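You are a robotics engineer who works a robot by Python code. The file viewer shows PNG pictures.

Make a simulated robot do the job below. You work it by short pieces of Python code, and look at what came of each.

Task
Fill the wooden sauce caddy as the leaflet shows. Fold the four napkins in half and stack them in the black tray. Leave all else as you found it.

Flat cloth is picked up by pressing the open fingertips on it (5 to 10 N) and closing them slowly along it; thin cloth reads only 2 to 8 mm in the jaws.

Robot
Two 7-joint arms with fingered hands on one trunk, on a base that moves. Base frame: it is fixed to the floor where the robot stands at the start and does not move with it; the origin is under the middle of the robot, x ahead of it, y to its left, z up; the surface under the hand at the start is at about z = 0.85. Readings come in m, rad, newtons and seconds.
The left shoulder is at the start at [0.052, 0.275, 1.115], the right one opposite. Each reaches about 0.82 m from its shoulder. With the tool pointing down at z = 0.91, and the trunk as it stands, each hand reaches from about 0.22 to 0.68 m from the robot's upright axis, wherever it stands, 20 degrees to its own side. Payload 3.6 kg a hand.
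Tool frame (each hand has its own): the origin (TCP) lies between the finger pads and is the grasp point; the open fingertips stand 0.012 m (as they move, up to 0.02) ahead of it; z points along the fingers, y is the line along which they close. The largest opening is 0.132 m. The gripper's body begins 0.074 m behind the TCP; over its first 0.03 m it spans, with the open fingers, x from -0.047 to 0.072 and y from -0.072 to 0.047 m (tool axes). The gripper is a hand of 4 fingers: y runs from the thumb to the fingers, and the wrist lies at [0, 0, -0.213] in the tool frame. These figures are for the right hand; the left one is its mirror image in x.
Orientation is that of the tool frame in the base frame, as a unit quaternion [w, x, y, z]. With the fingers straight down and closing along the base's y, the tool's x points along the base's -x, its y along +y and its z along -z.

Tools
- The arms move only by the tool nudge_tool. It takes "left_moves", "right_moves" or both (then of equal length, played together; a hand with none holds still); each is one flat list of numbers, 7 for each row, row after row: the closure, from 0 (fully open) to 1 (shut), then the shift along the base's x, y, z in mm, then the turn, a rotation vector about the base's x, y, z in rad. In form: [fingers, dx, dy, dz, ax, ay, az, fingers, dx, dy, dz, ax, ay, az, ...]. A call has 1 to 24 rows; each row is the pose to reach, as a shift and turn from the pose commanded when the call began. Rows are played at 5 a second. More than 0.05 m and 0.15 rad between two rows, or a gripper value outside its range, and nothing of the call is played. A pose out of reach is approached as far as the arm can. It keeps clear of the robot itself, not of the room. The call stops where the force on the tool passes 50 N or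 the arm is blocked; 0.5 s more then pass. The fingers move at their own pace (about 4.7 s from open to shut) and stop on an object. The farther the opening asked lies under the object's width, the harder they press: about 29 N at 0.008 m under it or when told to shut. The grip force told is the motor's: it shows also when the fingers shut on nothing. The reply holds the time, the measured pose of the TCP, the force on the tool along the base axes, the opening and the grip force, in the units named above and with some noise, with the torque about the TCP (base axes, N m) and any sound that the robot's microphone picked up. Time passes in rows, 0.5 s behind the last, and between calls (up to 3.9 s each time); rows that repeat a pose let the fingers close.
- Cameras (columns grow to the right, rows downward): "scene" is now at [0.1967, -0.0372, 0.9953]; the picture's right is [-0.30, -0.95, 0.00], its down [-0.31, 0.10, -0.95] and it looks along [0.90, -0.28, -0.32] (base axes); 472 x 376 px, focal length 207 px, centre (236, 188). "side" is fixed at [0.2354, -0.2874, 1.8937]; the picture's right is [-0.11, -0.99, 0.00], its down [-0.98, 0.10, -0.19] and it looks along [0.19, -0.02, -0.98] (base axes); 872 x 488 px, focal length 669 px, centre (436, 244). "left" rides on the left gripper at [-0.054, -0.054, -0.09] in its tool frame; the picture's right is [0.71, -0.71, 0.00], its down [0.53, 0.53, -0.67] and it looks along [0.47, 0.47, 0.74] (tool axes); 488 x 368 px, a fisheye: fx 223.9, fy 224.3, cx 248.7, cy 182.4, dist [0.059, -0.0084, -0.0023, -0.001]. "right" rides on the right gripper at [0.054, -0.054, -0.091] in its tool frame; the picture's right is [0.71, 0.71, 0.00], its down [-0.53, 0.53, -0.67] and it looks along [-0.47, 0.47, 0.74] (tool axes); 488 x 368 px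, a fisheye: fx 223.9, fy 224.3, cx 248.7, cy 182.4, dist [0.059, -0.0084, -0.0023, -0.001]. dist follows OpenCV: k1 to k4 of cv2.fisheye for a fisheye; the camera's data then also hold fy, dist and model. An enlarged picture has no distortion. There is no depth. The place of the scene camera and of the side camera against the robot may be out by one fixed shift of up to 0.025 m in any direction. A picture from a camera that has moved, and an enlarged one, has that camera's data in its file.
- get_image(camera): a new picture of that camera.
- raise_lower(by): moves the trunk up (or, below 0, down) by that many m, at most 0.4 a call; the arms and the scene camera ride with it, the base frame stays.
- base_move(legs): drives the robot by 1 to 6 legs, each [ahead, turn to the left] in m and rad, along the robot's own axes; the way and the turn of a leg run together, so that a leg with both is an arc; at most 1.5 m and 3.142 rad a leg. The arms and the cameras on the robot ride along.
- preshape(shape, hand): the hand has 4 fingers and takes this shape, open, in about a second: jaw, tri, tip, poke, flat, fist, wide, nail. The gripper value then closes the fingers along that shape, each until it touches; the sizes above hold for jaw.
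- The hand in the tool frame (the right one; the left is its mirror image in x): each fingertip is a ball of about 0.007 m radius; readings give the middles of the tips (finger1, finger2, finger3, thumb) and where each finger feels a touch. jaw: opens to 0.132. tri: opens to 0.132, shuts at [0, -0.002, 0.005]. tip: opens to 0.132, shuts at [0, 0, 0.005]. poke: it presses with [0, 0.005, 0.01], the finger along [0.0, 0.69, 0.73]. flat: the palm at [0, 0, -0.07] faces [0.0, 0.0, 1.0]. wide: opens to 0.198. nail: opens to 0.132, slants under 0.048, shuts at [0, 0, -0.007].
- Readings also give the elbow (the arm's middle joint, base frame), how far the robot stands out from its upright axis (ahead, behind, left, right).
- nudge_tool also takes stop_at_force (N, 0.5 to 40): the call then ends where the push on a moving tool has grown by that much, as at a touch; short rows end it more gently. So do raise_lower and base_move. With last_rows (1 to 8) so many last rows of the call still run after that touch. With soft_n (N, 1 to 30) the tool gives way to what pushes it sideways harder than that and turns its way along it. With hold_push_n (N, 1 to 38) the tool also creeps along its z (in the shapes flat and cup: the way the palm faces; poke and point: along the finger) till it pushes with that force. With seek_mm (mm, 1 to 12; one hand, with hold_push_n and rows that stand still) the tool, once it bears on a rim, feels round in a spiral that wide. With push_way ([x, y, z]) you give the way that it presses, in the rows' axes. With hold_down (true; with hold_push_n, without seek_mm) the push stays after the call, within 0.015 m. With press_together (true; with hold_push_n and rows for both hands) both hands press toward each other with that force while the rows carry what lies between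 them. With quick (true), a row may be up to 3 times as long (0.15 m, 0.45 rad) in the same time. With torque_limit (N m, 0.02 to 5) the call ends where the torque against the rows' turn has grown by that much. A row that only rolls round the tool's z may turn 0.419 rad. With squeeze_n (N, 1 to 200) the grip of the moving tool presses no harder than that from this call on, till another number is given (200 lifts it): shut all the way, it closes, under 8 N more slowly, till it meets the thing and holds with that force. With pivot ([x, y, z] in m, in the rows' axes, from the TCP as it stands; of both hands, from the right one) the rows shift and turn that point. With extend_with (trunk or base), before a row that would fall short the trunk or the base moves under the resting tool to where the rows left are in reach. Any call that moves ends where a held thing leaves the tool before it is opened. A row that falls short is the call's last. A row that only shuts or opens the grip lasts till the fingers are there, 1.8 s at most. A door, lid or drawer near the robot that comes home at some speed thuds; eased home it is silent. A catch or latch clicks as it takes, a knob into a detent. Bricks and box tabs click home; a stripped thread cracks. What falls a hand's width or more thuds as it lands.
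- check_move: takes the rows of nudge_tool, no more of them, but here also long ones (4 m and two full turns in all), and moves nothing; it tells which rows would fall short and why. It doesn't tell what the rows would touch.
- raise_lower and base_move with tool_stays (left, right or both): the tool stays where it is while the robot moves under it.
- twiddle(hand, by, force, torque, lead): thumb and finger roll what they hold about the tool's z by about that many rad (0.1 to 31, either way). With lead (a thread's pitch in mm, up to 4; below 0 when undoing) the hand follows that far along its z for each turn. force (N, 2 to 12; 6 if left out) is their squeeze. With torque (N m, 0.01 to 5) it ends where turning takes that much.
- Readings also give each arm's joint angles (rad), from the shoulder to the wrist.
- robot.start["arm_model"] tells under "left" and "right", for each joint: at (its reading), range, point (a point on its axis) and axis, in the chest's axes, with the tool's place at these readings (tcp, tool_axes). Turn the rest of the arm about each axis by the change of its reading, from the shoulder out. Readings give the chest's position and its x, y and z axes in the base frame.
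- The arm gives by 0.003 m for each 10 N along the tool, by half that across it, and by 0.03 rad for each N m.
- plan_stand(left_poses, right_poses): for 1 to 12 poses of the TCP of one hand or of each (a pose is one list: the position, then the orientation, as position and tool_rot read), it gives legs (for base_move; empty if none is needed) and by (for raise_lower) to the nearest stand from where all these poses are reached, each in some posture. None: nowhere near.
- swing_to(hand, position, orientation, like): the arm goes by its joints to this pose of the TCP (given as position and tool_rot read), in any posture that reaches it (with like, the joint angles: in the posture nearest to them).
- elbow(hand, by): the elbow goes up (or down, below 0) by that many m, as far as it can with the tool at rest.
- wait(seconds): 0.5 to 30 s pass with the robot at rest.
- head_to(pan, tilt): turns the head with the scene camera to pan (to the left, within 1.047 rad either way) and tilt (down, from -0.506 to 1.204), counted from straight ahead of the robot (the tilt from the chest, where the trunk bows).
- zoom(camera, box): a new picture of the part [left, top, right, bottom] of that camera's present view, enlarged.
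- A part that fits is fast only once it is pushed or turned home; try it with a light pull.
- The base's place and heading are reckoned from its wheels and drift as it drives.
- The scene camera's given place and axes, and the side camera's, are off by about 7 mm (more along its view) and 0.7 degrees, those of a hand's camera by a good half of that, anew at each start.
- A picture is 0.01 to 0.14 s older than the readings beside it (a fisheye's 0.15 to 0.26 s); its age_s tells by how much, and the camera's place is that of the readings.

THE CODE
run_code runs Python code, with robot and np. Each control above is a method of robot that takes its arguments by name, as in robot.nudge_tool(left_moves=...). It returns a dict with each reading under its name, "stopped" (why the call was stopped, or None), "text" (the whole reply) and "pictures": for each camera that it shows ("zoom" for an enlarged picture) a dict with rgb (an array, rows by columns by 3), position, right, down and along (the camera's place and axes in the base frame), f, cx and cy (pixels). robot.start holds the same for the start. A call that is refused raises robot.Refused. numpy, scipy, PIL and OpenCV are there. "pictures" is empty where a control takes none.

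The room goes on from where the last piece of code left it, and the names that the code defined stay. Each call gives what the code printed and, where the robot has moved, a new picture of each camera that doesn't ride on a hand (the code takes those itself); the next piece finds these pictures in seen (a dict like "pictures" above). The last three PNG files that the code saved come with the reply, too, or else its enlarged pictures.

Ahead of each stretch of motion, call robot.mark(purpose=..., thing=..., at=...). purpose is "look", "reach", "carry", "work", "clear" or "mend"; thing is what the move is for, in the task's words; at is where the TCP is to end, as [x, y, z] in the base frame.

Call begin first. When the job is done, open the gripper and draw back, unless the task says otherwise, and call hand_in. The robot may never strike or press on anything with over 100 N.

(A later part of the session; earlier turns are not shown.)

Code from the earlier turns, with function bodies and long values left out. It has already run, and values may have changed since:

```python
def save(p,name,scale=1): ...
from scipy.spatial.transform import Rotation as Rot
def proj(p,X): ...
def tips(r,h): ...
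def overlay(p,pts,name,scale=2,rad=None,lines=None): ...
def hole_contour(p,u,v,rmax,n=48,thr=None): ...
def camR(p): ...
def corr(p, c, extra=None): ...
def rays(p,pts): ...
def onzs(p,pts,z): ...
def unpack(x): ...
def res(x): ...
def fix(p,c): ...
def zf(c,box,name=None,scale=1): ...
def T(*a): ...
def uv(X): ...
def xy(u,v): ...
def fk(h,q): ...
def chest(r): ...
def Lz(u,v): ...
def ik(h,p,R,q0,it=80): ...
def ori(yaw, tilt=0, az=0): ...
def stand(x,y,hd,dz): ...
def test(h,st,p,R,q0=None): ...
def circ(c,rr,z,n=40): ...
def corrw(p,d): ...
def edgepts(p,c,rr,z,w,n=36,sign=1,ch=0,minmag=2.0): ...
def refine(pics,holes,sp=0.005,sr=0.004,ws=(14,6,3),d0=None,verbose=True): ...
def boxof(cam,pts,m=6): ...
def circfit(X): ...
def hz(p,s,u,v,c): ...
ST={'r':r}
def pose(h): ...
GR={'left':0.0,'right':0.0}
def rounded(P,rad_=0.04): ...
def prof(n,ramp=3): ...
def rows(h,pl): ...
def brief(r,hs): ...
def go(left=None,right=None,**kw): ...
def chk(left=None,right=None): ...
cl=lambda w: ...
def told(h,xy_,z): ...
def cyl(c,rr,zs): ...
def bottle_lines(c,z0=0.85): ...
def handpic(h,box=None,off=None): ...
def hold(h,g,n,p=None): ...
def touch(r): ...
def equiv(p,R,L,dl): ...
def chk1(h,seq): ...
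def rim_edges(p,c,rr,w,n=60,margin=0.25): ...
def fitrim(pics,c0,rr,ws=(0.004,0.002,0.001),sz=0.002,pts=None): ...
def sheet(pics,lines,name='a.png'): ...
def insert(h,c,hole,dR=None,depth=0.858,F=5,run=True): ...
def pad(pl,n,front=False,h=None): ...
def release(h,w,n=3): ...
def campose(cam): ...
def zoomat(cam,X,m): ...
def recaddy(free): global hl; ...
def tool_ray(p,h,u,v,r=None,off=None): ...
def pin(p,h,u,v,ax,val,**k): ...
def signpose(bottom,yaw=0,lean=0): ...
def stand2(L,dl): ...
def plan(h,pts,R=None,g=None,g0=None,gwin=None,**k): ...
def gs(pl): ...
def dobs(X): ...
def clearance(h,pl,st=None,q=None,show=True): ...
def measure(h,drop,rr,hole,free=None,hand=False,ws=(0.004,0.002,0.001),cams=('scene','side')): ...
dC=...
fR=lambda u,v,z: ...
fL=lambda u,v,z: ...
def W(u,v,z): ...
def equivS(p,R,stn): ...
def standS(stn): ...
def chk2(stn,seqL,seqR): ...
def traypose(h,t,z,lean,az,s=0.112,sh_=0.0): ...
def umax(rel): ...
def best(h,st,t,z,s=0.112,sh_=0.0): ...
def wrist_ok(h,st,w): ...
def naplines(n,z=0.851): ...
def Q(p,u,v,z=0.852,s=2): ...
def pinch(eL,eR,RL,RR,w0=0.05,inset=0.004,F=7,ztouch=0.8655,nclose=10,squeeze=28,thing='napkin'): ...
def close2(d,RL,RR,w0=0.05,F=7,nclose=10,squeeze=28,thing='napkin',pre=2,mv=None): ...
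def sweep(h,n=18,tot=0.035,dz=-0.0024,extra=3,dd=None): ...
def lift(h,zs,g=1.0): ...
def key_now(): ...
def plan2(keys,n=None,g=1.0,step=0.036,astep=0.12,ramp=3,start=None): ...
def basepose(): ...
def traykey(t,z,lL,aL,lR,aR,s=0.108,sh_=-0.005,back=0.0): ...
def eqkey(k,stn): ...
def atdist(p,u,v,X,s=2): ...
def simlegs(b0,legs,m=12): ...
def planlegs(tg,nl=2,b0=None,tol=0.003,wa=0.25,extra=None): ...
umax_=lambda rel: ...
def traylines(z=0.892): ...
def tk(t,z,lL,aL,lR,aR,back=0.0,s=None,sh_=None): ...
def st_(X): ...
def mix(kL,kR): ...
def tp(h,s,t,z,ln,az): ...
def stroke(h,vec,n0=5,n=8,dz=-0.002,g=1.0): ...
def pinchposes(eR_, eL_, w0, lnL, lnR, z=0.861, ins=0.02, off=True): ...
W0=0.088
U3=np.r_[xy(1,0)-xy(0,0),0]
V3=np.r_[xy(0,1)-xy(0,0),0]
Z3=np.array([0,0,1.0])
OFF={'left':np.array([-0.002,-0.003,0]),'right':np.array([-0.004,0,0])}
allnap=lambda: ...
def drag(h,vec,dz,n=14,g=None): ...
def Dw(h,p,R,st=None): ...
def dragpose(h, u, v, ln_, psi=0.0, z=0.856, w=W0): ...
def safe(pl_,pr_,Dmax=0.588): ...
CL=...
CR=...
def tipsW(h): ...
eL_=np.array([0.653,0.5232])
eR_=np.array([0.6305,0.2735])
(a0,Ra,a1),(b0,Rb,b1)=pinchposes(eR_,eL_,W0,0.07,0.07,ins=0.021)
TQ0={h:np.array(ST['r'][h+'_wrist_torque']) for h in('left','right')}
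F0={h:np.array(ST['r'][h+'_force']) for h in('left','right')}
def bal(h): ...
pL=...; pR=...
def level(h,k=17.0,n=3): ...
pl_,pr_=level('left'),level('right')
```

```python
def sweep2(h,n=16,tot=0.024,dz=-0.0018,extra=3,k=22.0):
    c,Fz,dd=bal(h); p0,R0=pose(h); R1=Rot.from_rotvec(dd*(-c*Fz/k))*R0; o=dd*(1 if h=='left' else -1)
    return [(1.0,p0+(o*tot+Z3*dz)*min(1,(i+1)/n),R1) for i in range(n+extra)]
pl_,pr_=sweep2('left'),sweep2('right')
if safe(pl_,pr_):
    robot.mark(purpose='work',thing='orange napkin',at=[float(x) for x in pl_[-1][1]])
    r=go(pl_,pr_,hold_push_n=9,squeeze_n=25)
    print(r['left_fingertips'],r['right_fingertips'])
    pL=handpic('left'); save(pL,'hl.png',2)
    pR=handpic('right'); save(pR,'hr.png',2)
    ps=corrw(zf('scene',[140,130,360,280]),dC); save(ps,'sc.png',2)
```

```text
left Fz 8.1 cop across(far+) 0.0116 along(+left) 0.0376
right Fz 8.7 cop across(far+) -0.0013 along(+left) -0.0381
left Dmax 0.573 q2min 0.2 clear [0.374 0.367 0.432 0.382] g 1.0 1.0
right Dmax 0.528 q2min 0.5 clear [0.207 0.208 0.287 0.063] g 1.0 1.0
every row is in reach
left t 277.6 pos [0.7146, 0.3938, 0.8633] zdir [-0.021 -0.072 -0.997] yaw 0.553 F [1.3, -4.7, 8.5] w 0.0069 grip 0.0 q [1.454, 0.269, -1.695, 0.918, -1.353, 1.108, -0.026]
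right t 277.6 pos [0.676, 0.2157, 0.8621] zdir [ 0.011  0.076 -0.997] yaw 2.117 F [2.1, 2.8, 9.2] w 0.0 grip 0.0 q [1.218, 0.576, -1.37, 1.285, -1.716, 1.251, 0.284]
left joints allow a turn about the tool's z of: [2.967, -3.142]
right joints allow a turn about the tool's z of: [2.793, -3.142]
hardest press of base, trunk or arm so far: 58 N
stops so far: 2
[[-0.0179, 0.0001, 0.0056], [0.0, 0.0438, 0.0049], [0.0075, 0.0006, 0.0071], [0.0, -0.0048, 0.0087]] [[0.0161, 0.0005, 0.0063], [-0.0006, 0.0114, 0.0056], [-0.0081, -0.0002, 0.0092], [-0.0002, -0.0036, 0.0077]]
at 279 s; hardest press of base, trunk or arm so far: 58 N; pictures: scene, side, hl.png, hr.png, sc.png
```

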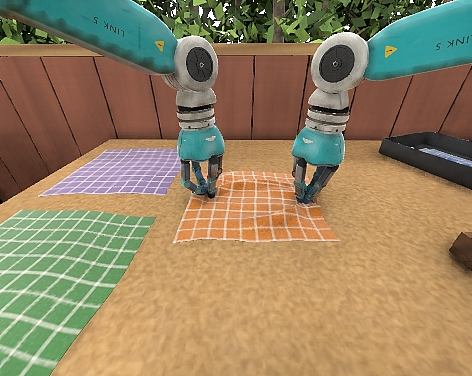

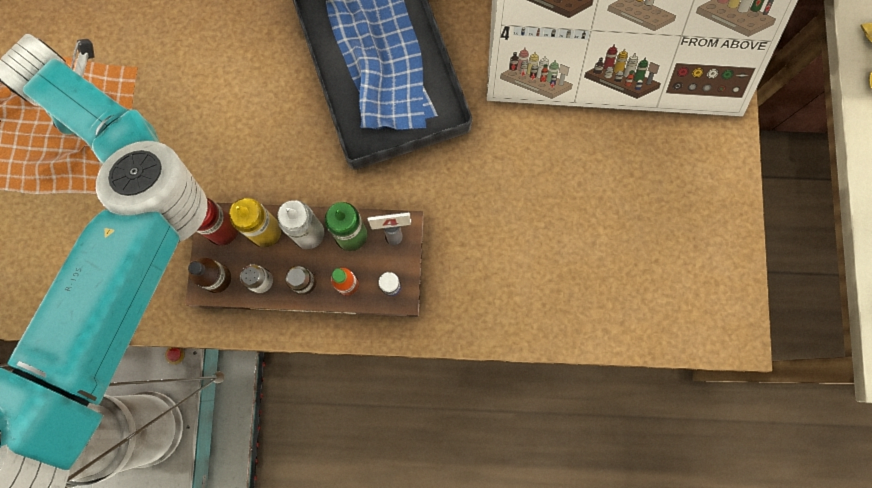

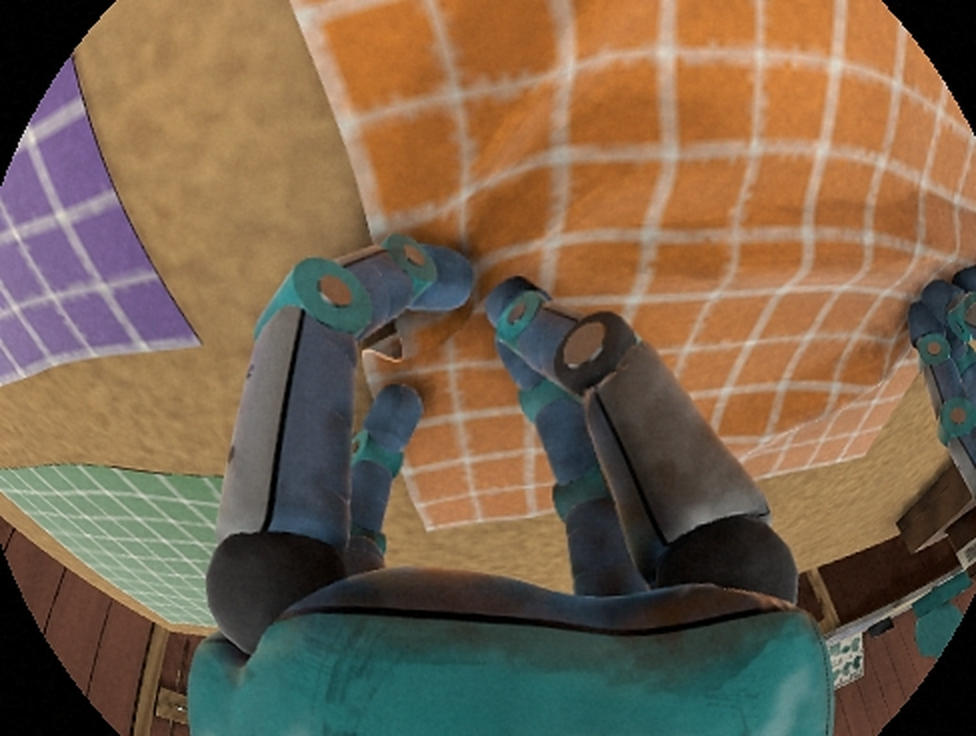

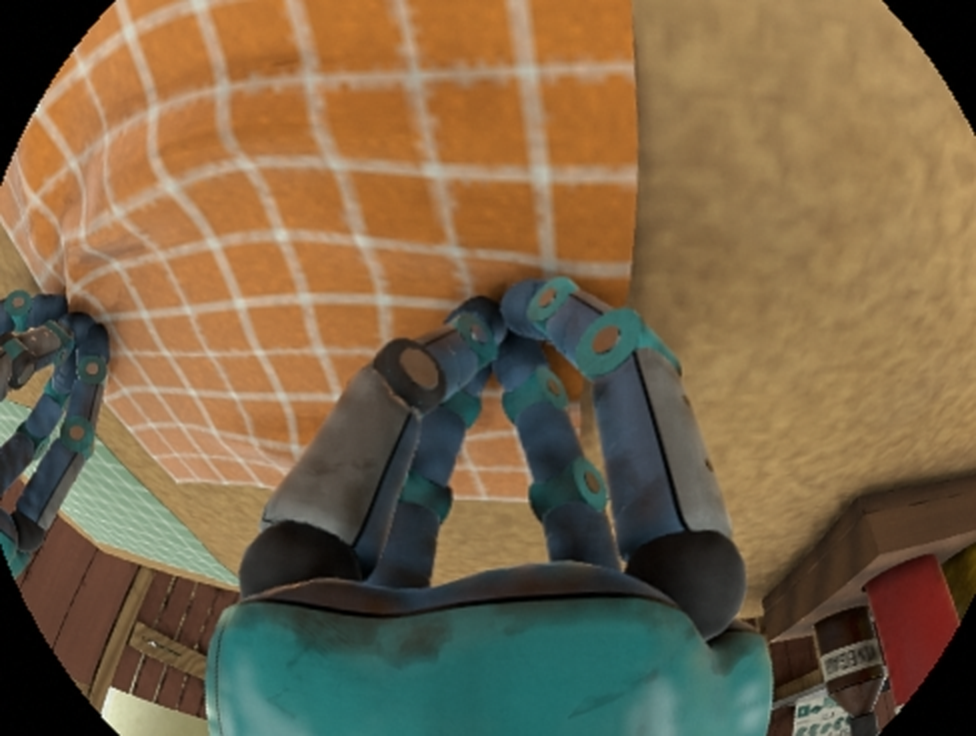

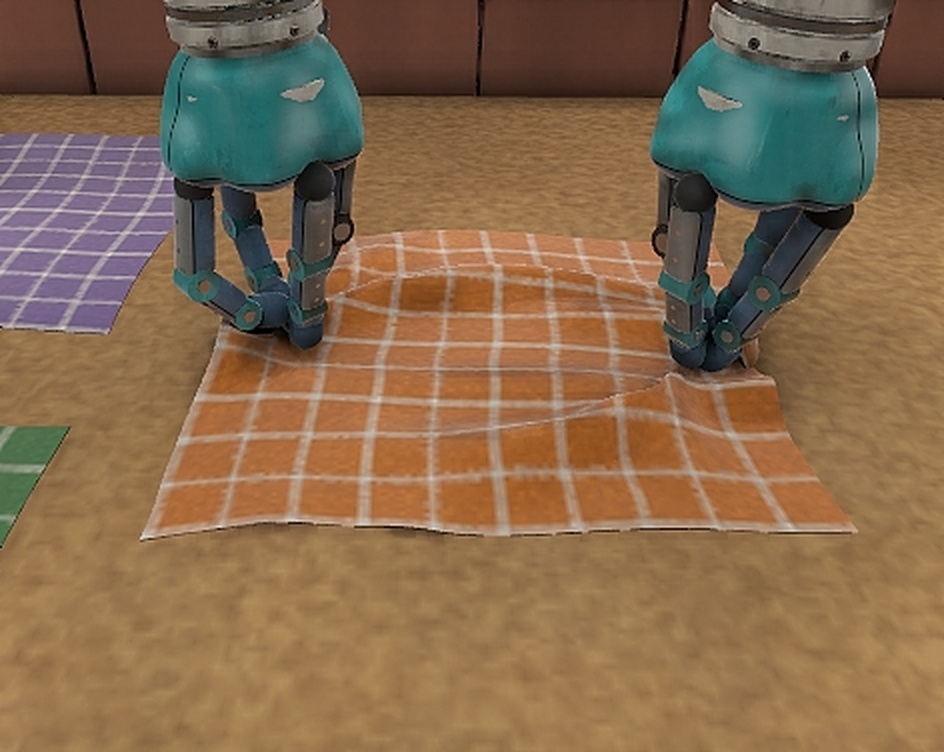

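```python
print(r['text'])
pL=handpic('left',[160,100,300,240]); save(pL,'hl.png',2)
pR=handpic('right',[200,110,340,250]); save(pR,'hr.png',2)
ps=corrw(zf('scene',[170,170,340,225]),dC); save(ps,'sc.png',2)
```

```text
time: 277.6
left_position: [0.7146, 0.3938, 0.8633]
left_tool_rot: [-0.02, -0.272, 0.962, -0.032]
left_force: [1.3, -4.7, 8.5]
left_mean force: [1.11, -4.92, 10.42]
left_wrist_torque: [0.01, -0.03, -0.01]
left_gripper_width: 0.0069
left_grasp_force: 0.0
left_shape: jaw
left_fingertips: [[-0.0179, 0.0001, 0.0056], [0.0, 0.0438, 0.0049], [0.0075, 0.0006, 0.0071], [0.0, -0.0048, 0.0087]]
left_joint angles: [1.454, 0.269, -1.695, 0.918, -1.353, 1.108, -0.026]
left_elbow: [0.555, 0.6199, 1.188]
right_position: [0.676, 0.2157, 0.8621]
right_tool_rot: [-0.036, 0.871, -0.489, -0.014]
right_force: [2.1, 2.8, 9.2]
right_mean force: [1.65, 2.61, 10.39]
right_wrist_torque: [0.1, 0.01, -0.04]
right_gripper_width: 0.0
right_grasp_force: 0.0
right_shape: jaw
right_fingertips: [[0.0161, 0.0005, 0.0063], [-0.0006, 0.0114, 0.0056], [-0.0081, -0.0002, 0.0092], [-0.0002, -0.0036, 0.0077]]
right_joint angles: [1.218, 0.576, -1.37, 1.285, -1.716, 1.251, 0.284]
right_elbow: [0.4681, 0.0111, 1.1541]
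left joints allow a turn about the tool's z of: [2.967, -3.142]
right joints allow a turn about the tool's z of: [2.793, -3.142]
trunk travel left (down, up): [-0.502, 0.174]
robot x, y, heading: [0.1798, 0.4076, -0.107]
stands out: [0.64, 0.26, 0.34, 0.43]
chest position: [0.1812, 0.4085, 1.2228]
chest axes: [[0.9938, -0.1105, -0.0101], [0.1105, 0.9939, 0.0], [0.0101, -0.0011, 0.9999]]
head pan, tilt: [0.0, 0.548]
hardest press of base, trunk or arm so far: 58 N
stops so far: 2
at 283 s; hardest press of base, trunk or arm so far: 58 N; pictures: hl.png, hr.png, sc.png
```

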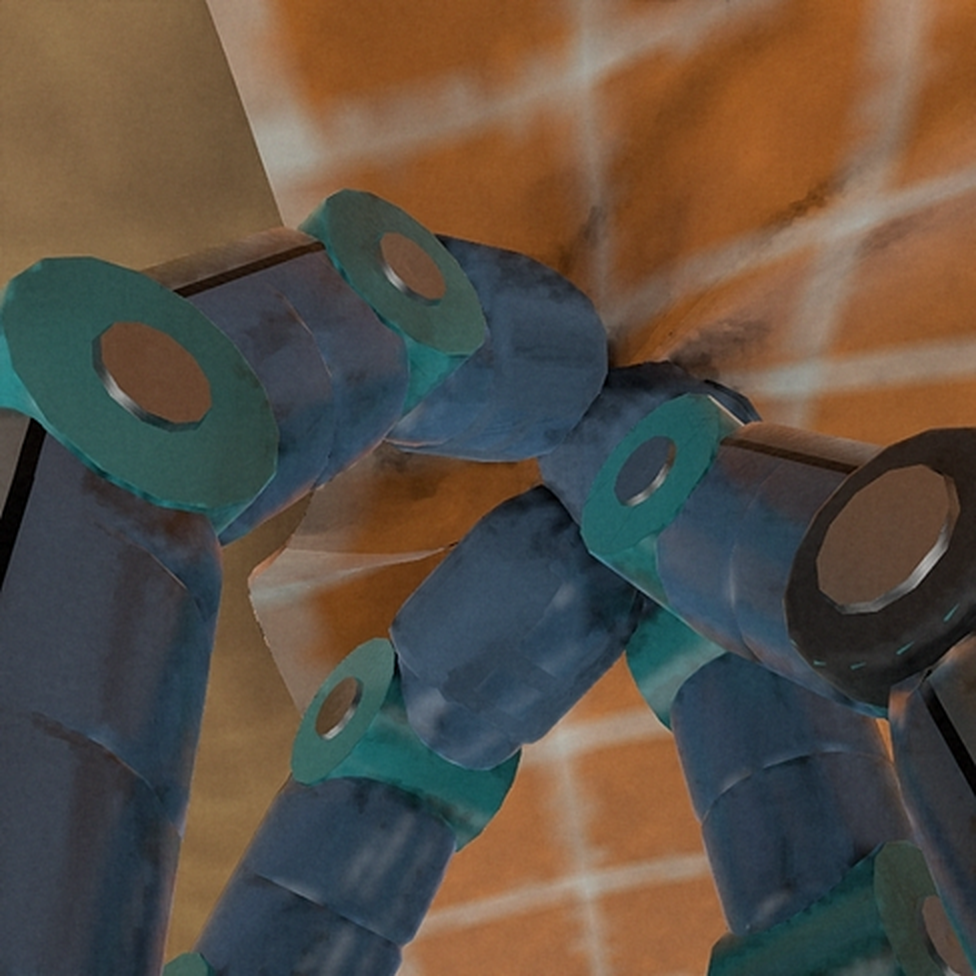

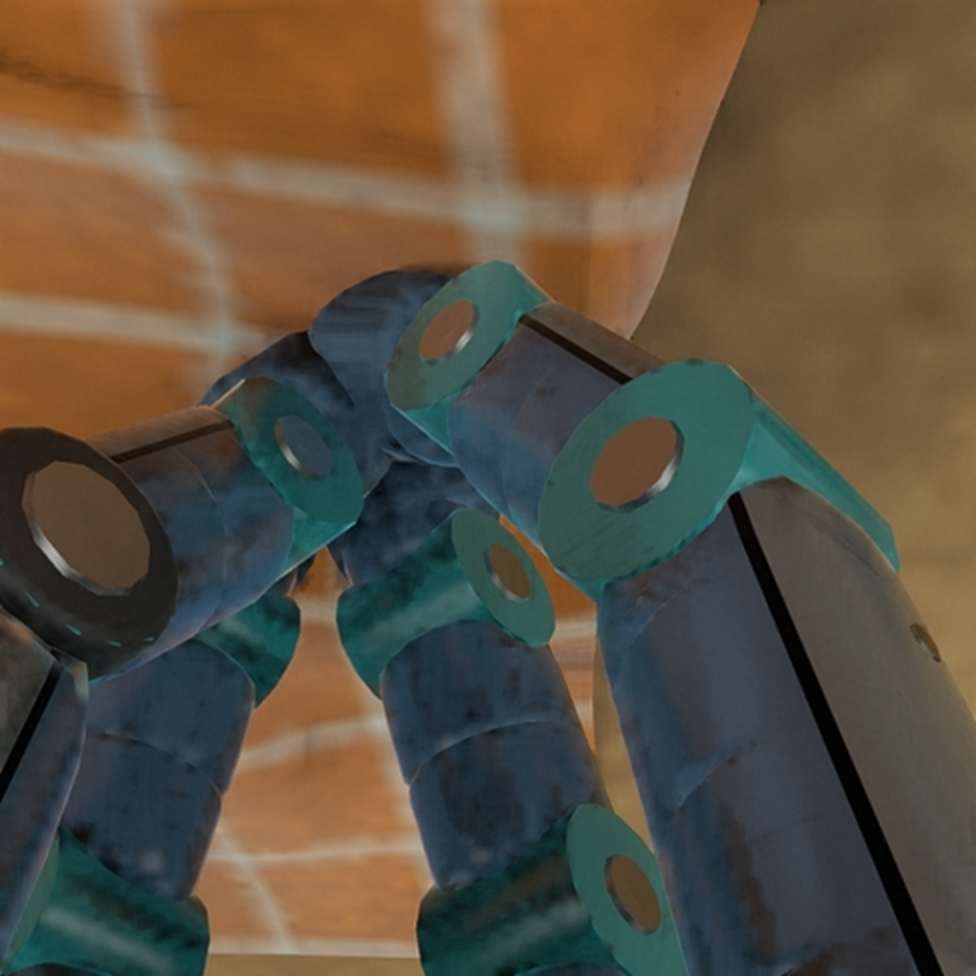

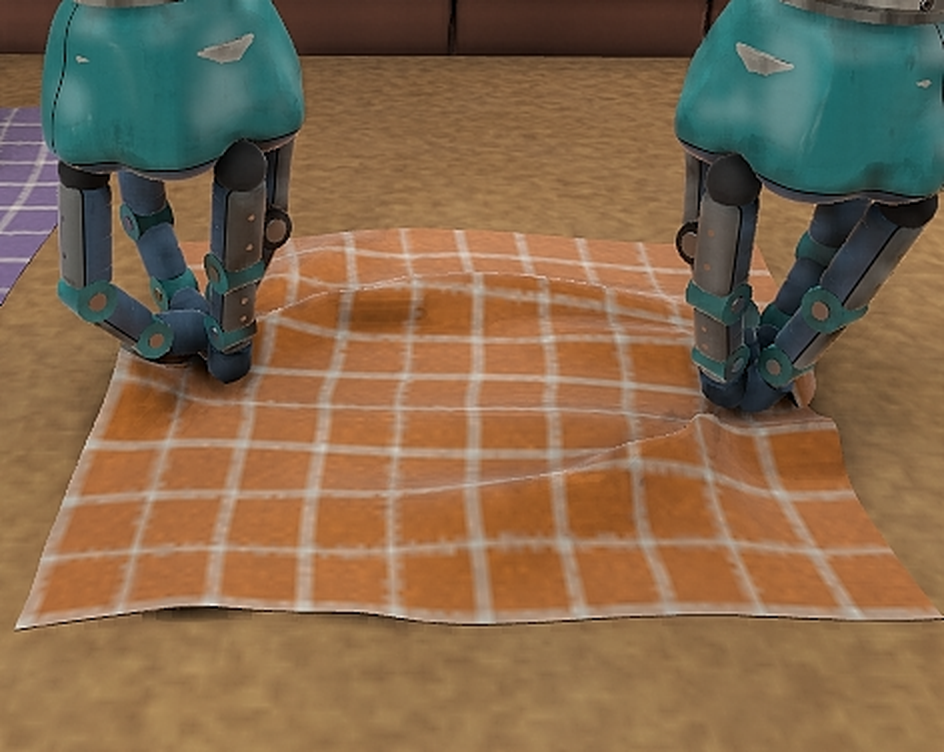

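```python
zs=[0.001,0.003,0.007,0.014,0.024,0.034,0.04]
pl_,pr_=lift('left',zs),lift('right',zs)
robot.mark(purpose='work',thing='orange napkin',at=[float(x) for x in pl_[-1][1]])
r=go(pl_,pr_,squeeze_n=25)
print(r['left_fingertips'],r['right_fingertips'])
pL=handpic('left'); save(pL,'hl.png',2)
pR=handpic('right'); save(pR,'hr.png',2)
ps=corrw(zf('scene',[140,130,360,280]),dC); save(ps,'sc.png',2)
```

```text
left t 284.7 pos [0.7143, 0.3976, 0.8979] zdir [-0.026 -0.063 -0.998] yaw 0.554 F [-0.3, -0.6, -0.3] w 0.0 grip 25.0 q [1.513, 0.328, -1.677, 1.009, -1.335, 1.154, 0.014]
right t 284.7 pos [0.6749, 0.2136, 0.8963] zdir [ 0.003  0.067 -0.998] yaw 2.118 F [-0.2, 0.0, -0.3] w 0.0 grip 3.7 q [1.265, 0.62, -1.349, 1.353, -1.684, 1.312, 0.316]
left joints allow a turn about the tool's z of: [2.967, -3.316]
right joints allow a turn about the tool's z of: [2.618, -3.316]
hardest press of base, trunk or arm so far: 58 N
stops so far: 2
[[-0.0118, -0.0008, 0.0036], [0.0007, 0.0076, -0.0053], [0.006, -0.0009, 0.0101], [0.0003, 0.0006, 0.0047]] [[0.01, 0.0, 0.0069], [-0.0002, 0.0077, 0.0084], [-0.0091, 0.0004, 0.0081], [0.0004, -0.0032, 0.0053]]
at 285 s; hardest press of base, trunk or arm so far: 58 N; pictures: scene, side, hl.png, hr.png, sc.png
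```

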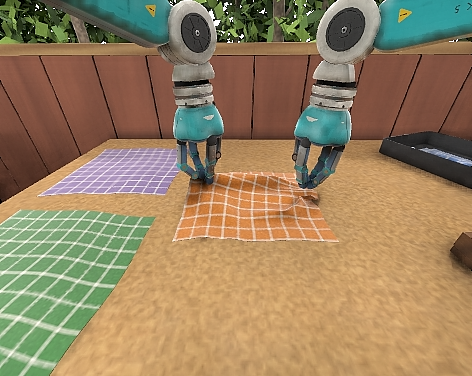

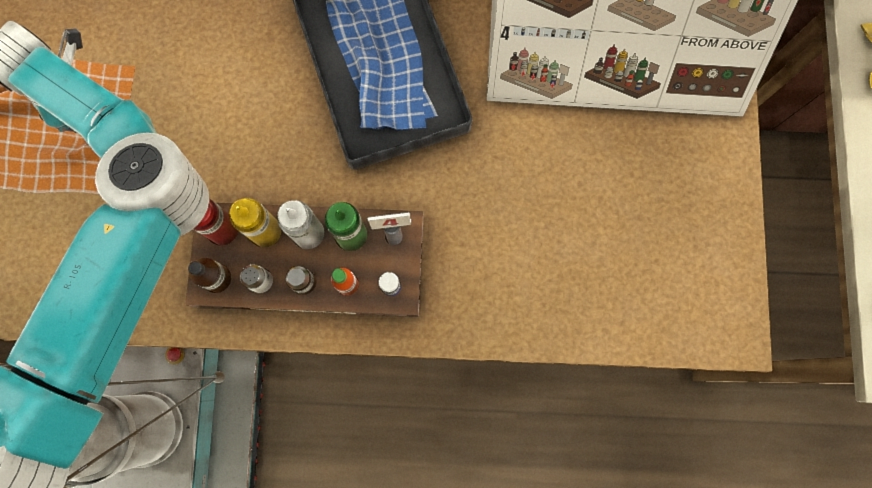

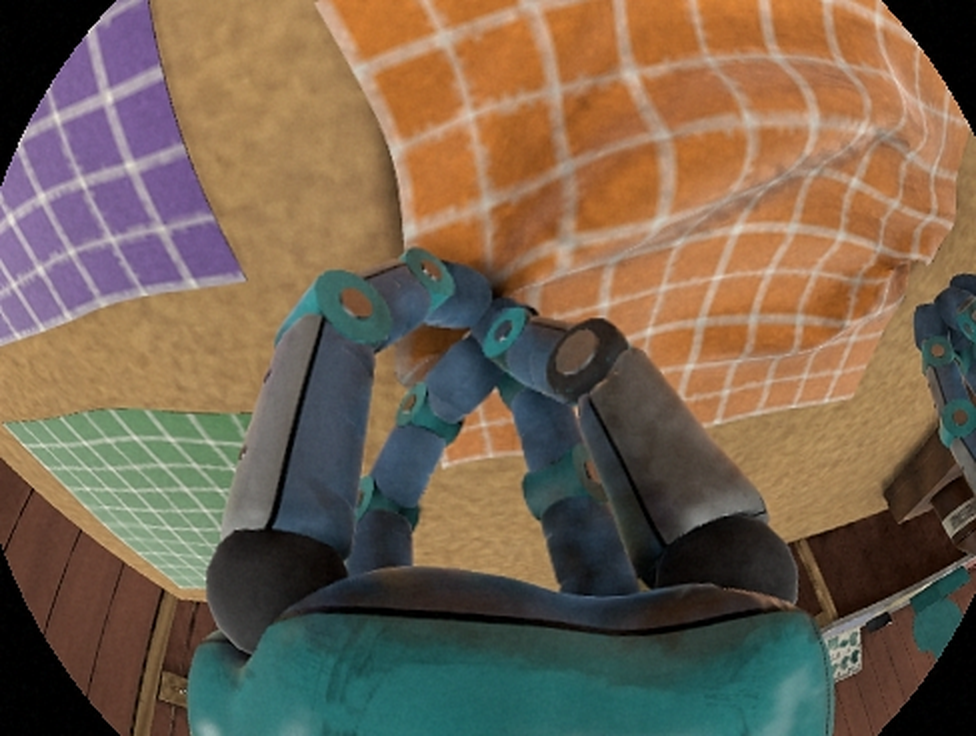

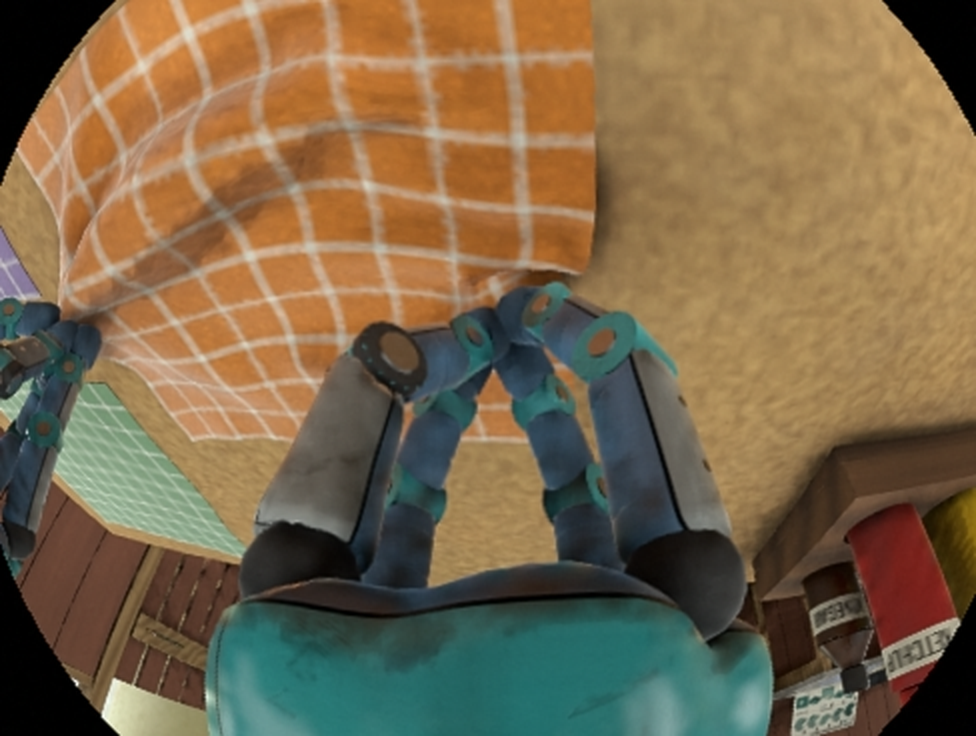

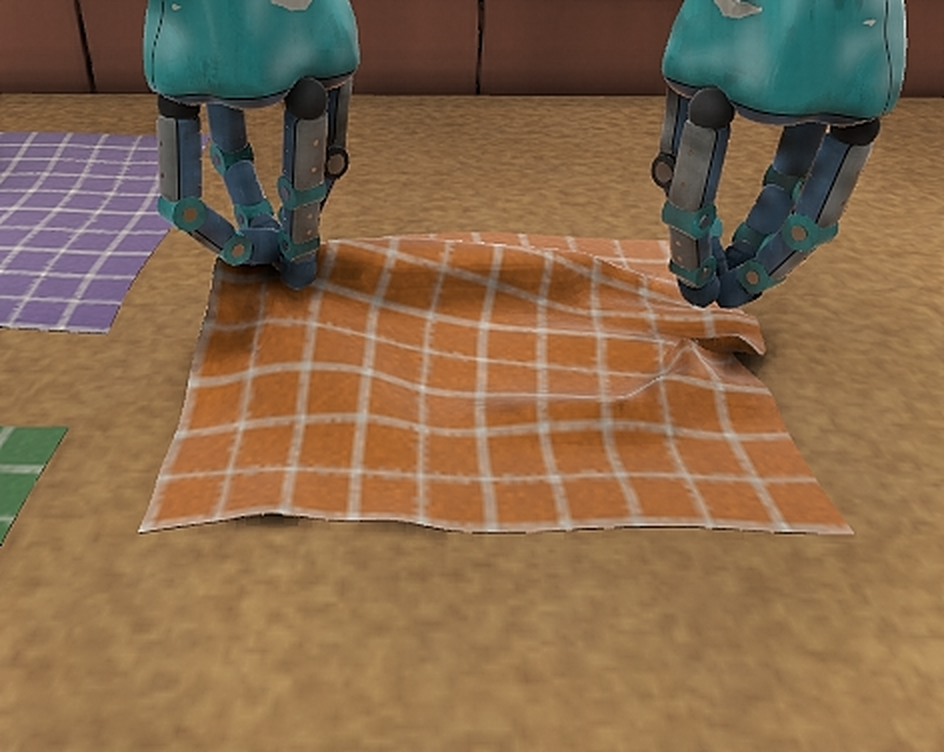

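```python
pR=handpic('right',[130,0,370,200]); save(pR,'hr.png',2)
pL=handpic('left',[130,0,370,220]); save(pL,'hl.png',2)
ps=corrw(zf('scene',[270,160,350,250]),dC); save(ps,'sc.png',2)
```

```text
at 285 s; hardest press of base, trunk or arm so far: 58 N; pictures: hr.png, hl.png, sc.png
```

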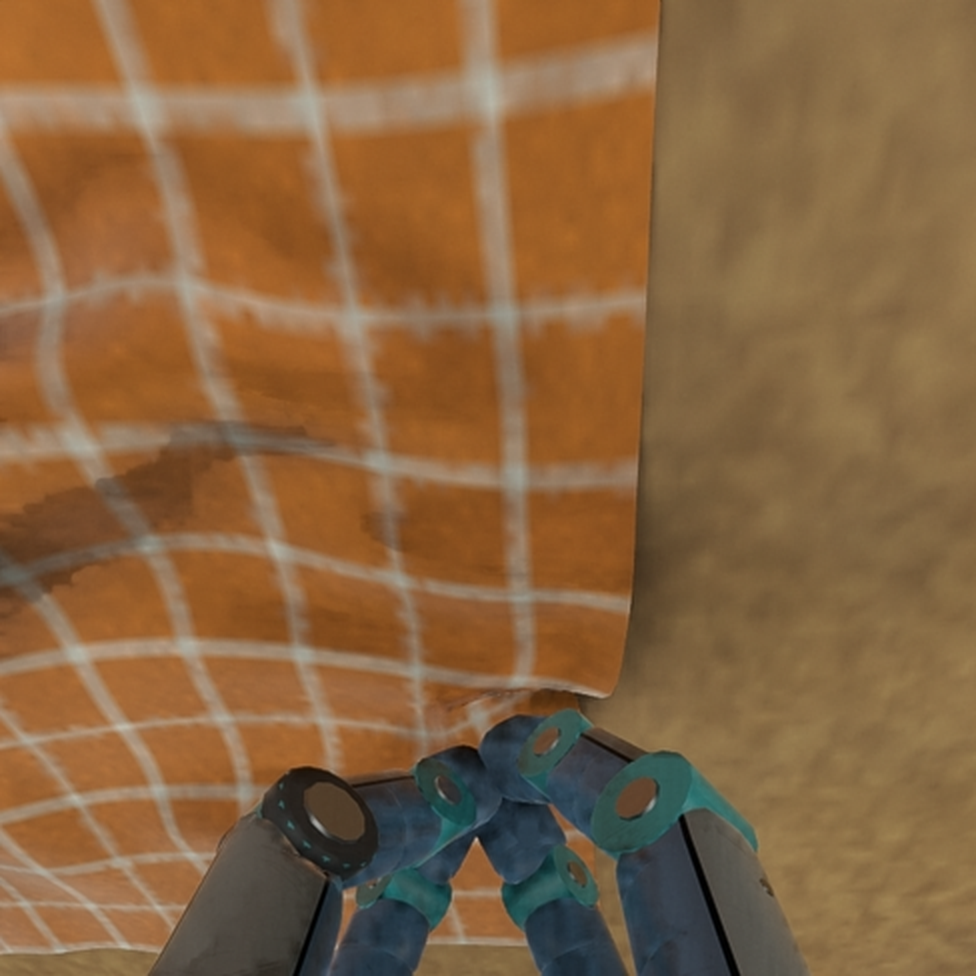

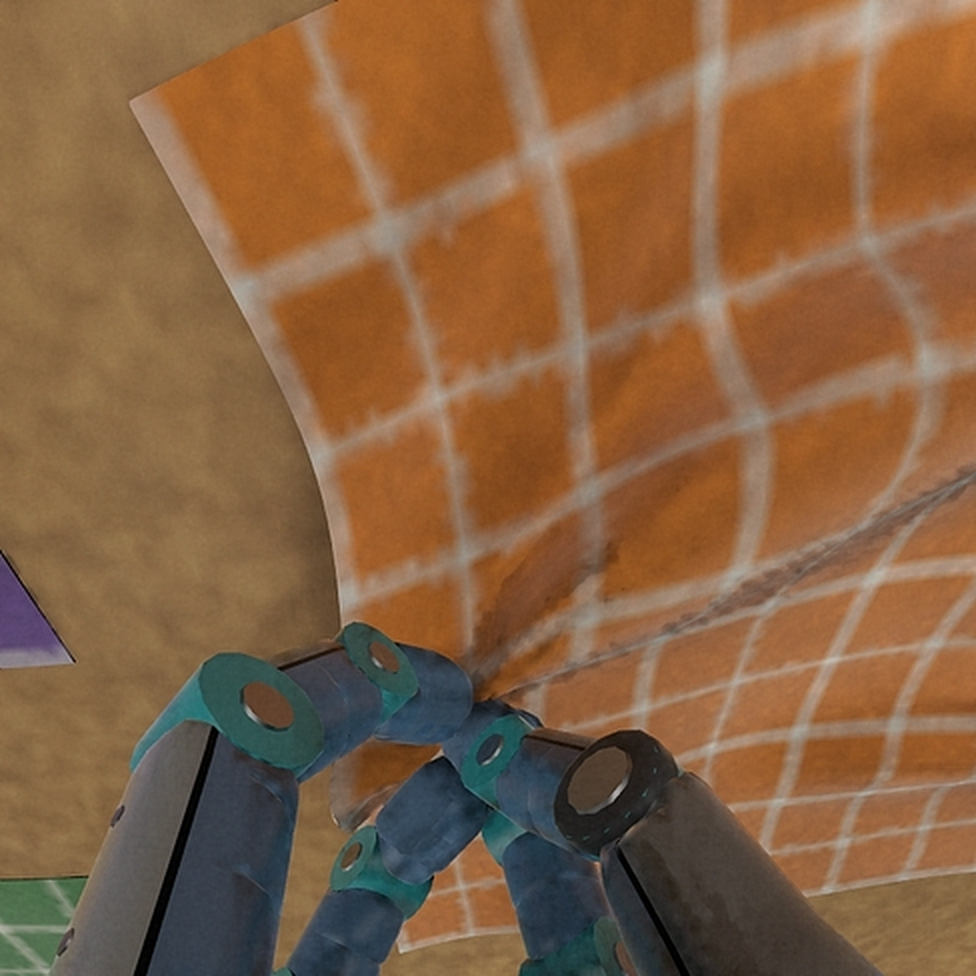

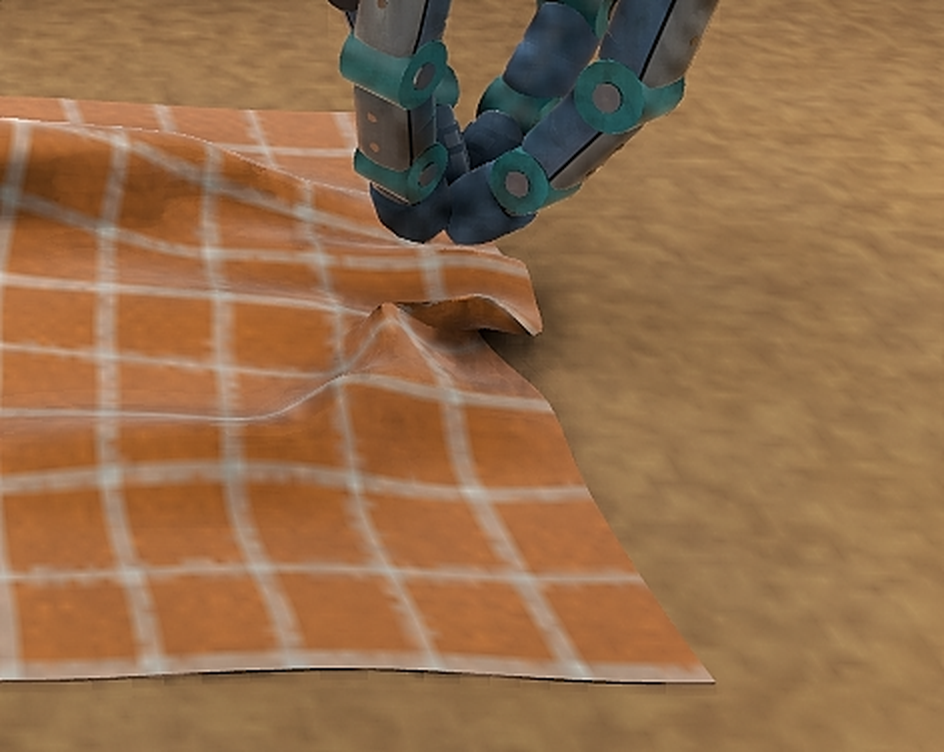

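```python
for nm,a,b in(('lip end',(541,333),(612,695)),('l6 edge',(527,265),(629,607)),('l6 c9',(432,262),(521,594)),('peak',(385,303),(478,718)),('l6 c8',(322,259),(402,581)),('l5 c8',(330,305),(416,674))):
    X,e=T((ps,2,*a),(pR,2,*b)); print(nm,uv(X).round(4),round(X[2],4),e)
for nm,a in(('hem',(714,681)),('l1',(640,580)),('l2',(590,492)),('l3',(548,405)),('l3c9',(450,393)),('l2c9',(470,492))): print(nm,Q(ps,*a,z=0.851).round(4))
for nm,a in(('l7',(637,470)),('l8',(645,305)),('l9',(656,60)),('l7c9',(513,477))): print(nm,Q(pR,*a,z=0.853).round(4))
print(uv(pose('left')[0]+OFF['left']),uv(pose('right')[0]+OFF['right']))
```

```text
lip end [0.6341 0.2803] 0.8554 [0.8 0.8]
l6 edge [0.6563 0.278 ] 0.8597 [0.9 0.9]
l6 c9 [0.6598 0.2991] 0.858 [0.8 0.8]
peak [0.635  0.3132] 0.8619 [2.5 2.5]
l6 c8 [0.6635 0.3236] 0.856 [0. 0.]
l5 c8 [0.6429 0.325 ] 0.8561 [0.7 0.7]
hem [0.5312 0.2789]
l1 [0.5572 0.2829]
l2 [0.5832 0.284 ]
l3 [0.6126 0.2836]
l3c9 [0.6164 0.3039]
l2c9 [0.5825 0.3085]
l7 [0.6792 0.278 ]
l8 [0.7025 0.2781]
l9 [0.7276 0.2784]
l7c9 [0.6799 0.3003]
[0.6493 0.4914] [0.6339 0.3063]
at 285 s; hardest press of base, trunk or arm so far: 58 N; pictures: none, as the robot has not moved
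```

```python
W1=0.072
eR_=np.array([0.643,0.279]); eL_=np.array([0.653,0.52])
def pinch1(h,tip_uv,dd,w0,ln_,z=0.856,lev=0.0):
    # inner pair bears; its middle at tip_uv; dd: unit vector right->left (base frame)
    psi=np.arctan2(dd[1],dd[0]); o=dd*(1 if h=='left' else -1); y0=psi-np.pi/2+(np.pi/4 if h=='left' else 3*np.pi/4)
    R=ori(y0,ln_,np.arctan2(o[1],o[0])); hs_=(w0/2+0.007)/np.sqrt(2); side=R.apply(ori(y0).inv().apply(-o))
    return W(*tip_uv,z)-side*hs_-R.apply([0,0,0.005])-OFF[h],Rot.from_rotvec(dd*lev)*R
dd=V3*np.cos(0.04)+U3*np.sin(0.04)
b0,Rb=pinch1('right',(0.644,0.302),dd,W1,0.085,lev=0.013); a0=b0+dd*0.2
pr_=plan('right',[b0+0.022*Z3,b0+0.001*Z3],Rb,g=cl(W1),n=13,rad_=0.012)
if safe(None,pr_):
    robot.mark(purpose='mend',thing='orange napkin',at=[float(x) for x in b0])
    r=go(None,pr_); TQ0['right']=np.array(r['right_wrist_torque']); F0['right']=np.array(r['right_force']); print(r['right_fingertips'])
    pR=handpic('right',[120,30,370,250]); save(pR,'hr.png',2)
    ps=corrw(zf('scene',[270,160,350,250]),dC); save(ps,'sc.png',2)
```

```text
right Dmax 0.527 q2min 0.56 clear [0.199 0.187 0.282 0.073] g 0.45 0.45
every row is in reach
right t 287.9 pos [0.6786, 0.1782, 0.8641] zdir [-0.031 -0.081 -0.996] yaw 2.18 F [0.0, 0.0, 0.1] w 0.0726 grip 0.0 q [1.264, 0.569, -1.428, 1.232, -1.733, 1.356, 0.209]
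right joints allow a turn about the tool's z of: [2.793, -3.142]
hardest press of base, trunk or arm so far: 58 N
stops so far: 2
[[0.0428, 0.0002, 0.0053], [0.0006, 0.0428, 0.0063], [-0.043, 0.0002, 0.0063], [0.0008, -0.0426, 0.0053]]
at 288 s; hardest press of base, trunk or arm so far: 58 N; pictures: scene, side, hr.png, sc.png
```

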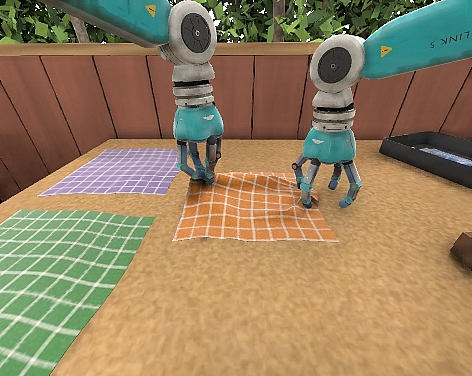

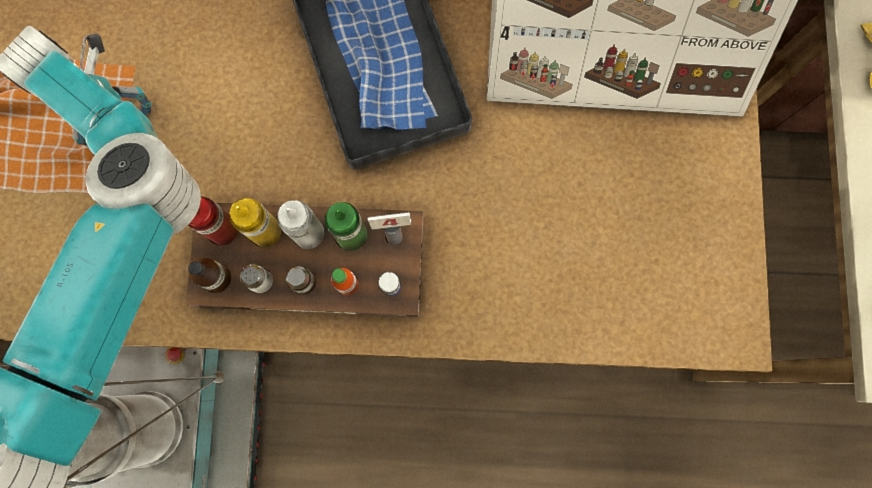

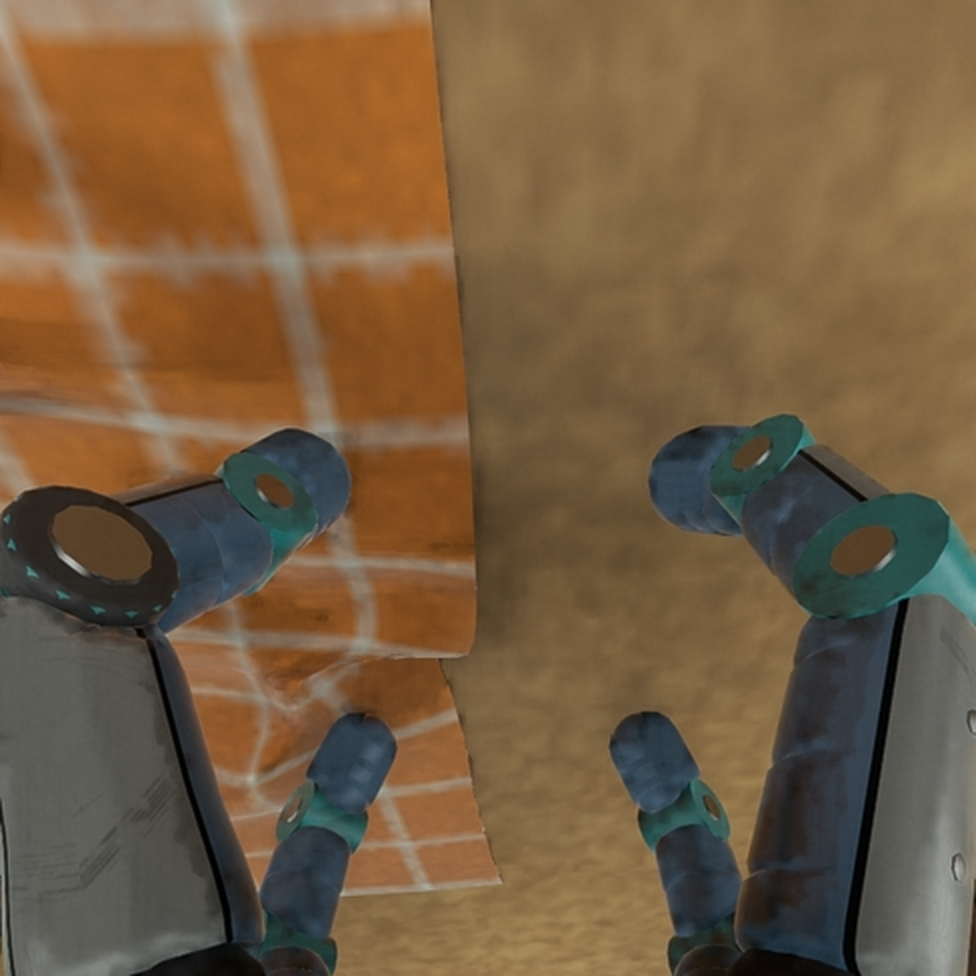

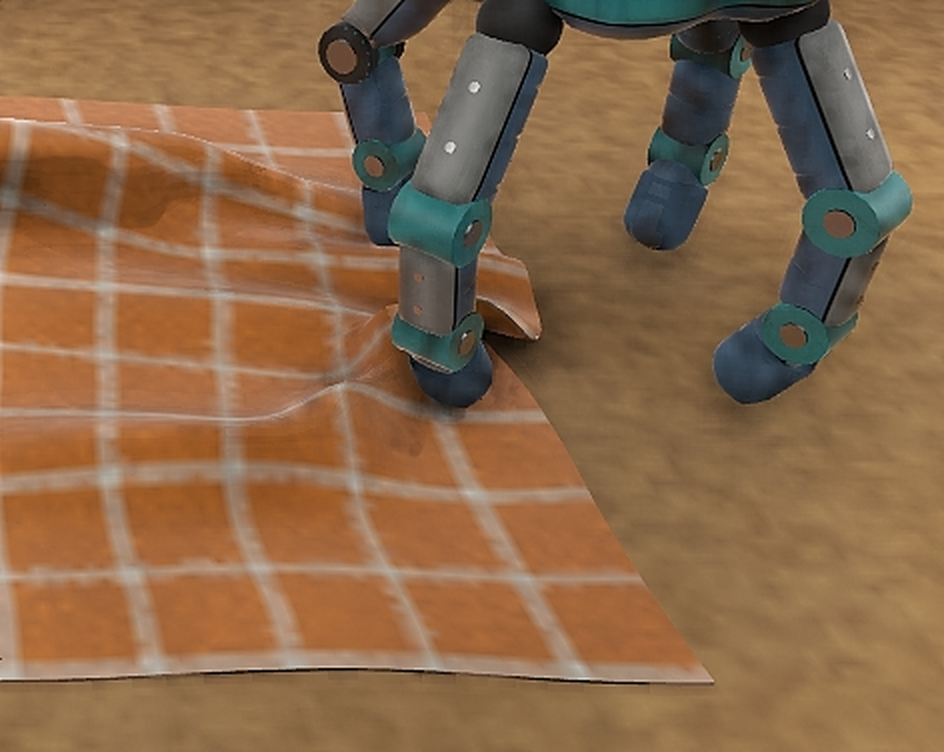

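```python
robot.mark(purpose='work',thing='orange napkin',at=[float(x) for x in b0+dd*0.02])
r=go(None,hold('right',cl(W1),5),hold_push_n=9)
c,Fz,_=bal('right'); p0,R0=pose('right'); R1=Rot.from_rotvec(dd*(-c*Fz/17))*R0
n=13; pr_=[(1.0,p0+(dd*0.024-Z3*0.002)*min(1,(i+1)/n),R1) for i in range(n+5)]
if abs(c)>0.014: pr_=[(cl(W1),p0,R1)]*2+pr_
r=go(None,pr_,hold_push_n=9,squeeze_n=25); print(r['right_fingertips'])
pR=handpic('right',[120,30,370,250]); save(pR,'hr.png',2)
ps=corrw(zf('scene',[250,160,350,250]),dC); save(ps,'sc.png',2)
```

```text
right t 289.1 pos [0.679, 0.1787, 0.8614] zdir [-0.024 -0.071 -0.997] yaw 2.179 F [-2.3, -0.4, 8.3] w 0.0718 grip 0.0 q [1.257, 0.569, -1.426, 1.229, -1.737, 1.344, 0.204]
right joints allow a turn about the tool's z of: [2.793, -3.142]
hardest press of base, trunk or arm so far: 58 N
stops so far: 2
right Fz 8.2 cop across(far+) -0.0025 along(+left) 0.0324
right t 293.0 pos [0.6854, 0.2003, 0.8635] zdir [-0.025 -0.086 -0.996] yaw 2.173 F [0.8, 0.3, 2.6] w 0.0029 grip 0.0 q [1.279, 0.499, -1.429, 1.168, -1.735, 1.363, 0.223]
STOPPED stopped in row 18 (right hand): the held thing left the tool; the commanded pose is now the measured one
right joints allow a turn about the tool's z of: [2.793, -3.142]
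hardest press of base, trunk or arm so far: 58 N
stops so far: 2
stopped in row 18 (right hand): the held thing left the tool; the commanded pose is now the measured one
[[0.0023, 0.0005, 0.0077], [-0.0003, 0.008, 0.0116], [-0.0097, 0.0002, 0.0049], [-0.0001, -0.0123, 0.0045]]
at 293 s; hardest press of base, trunk or arm so far: 58 N; pictures: scene, side, hr.png, sc.png
```

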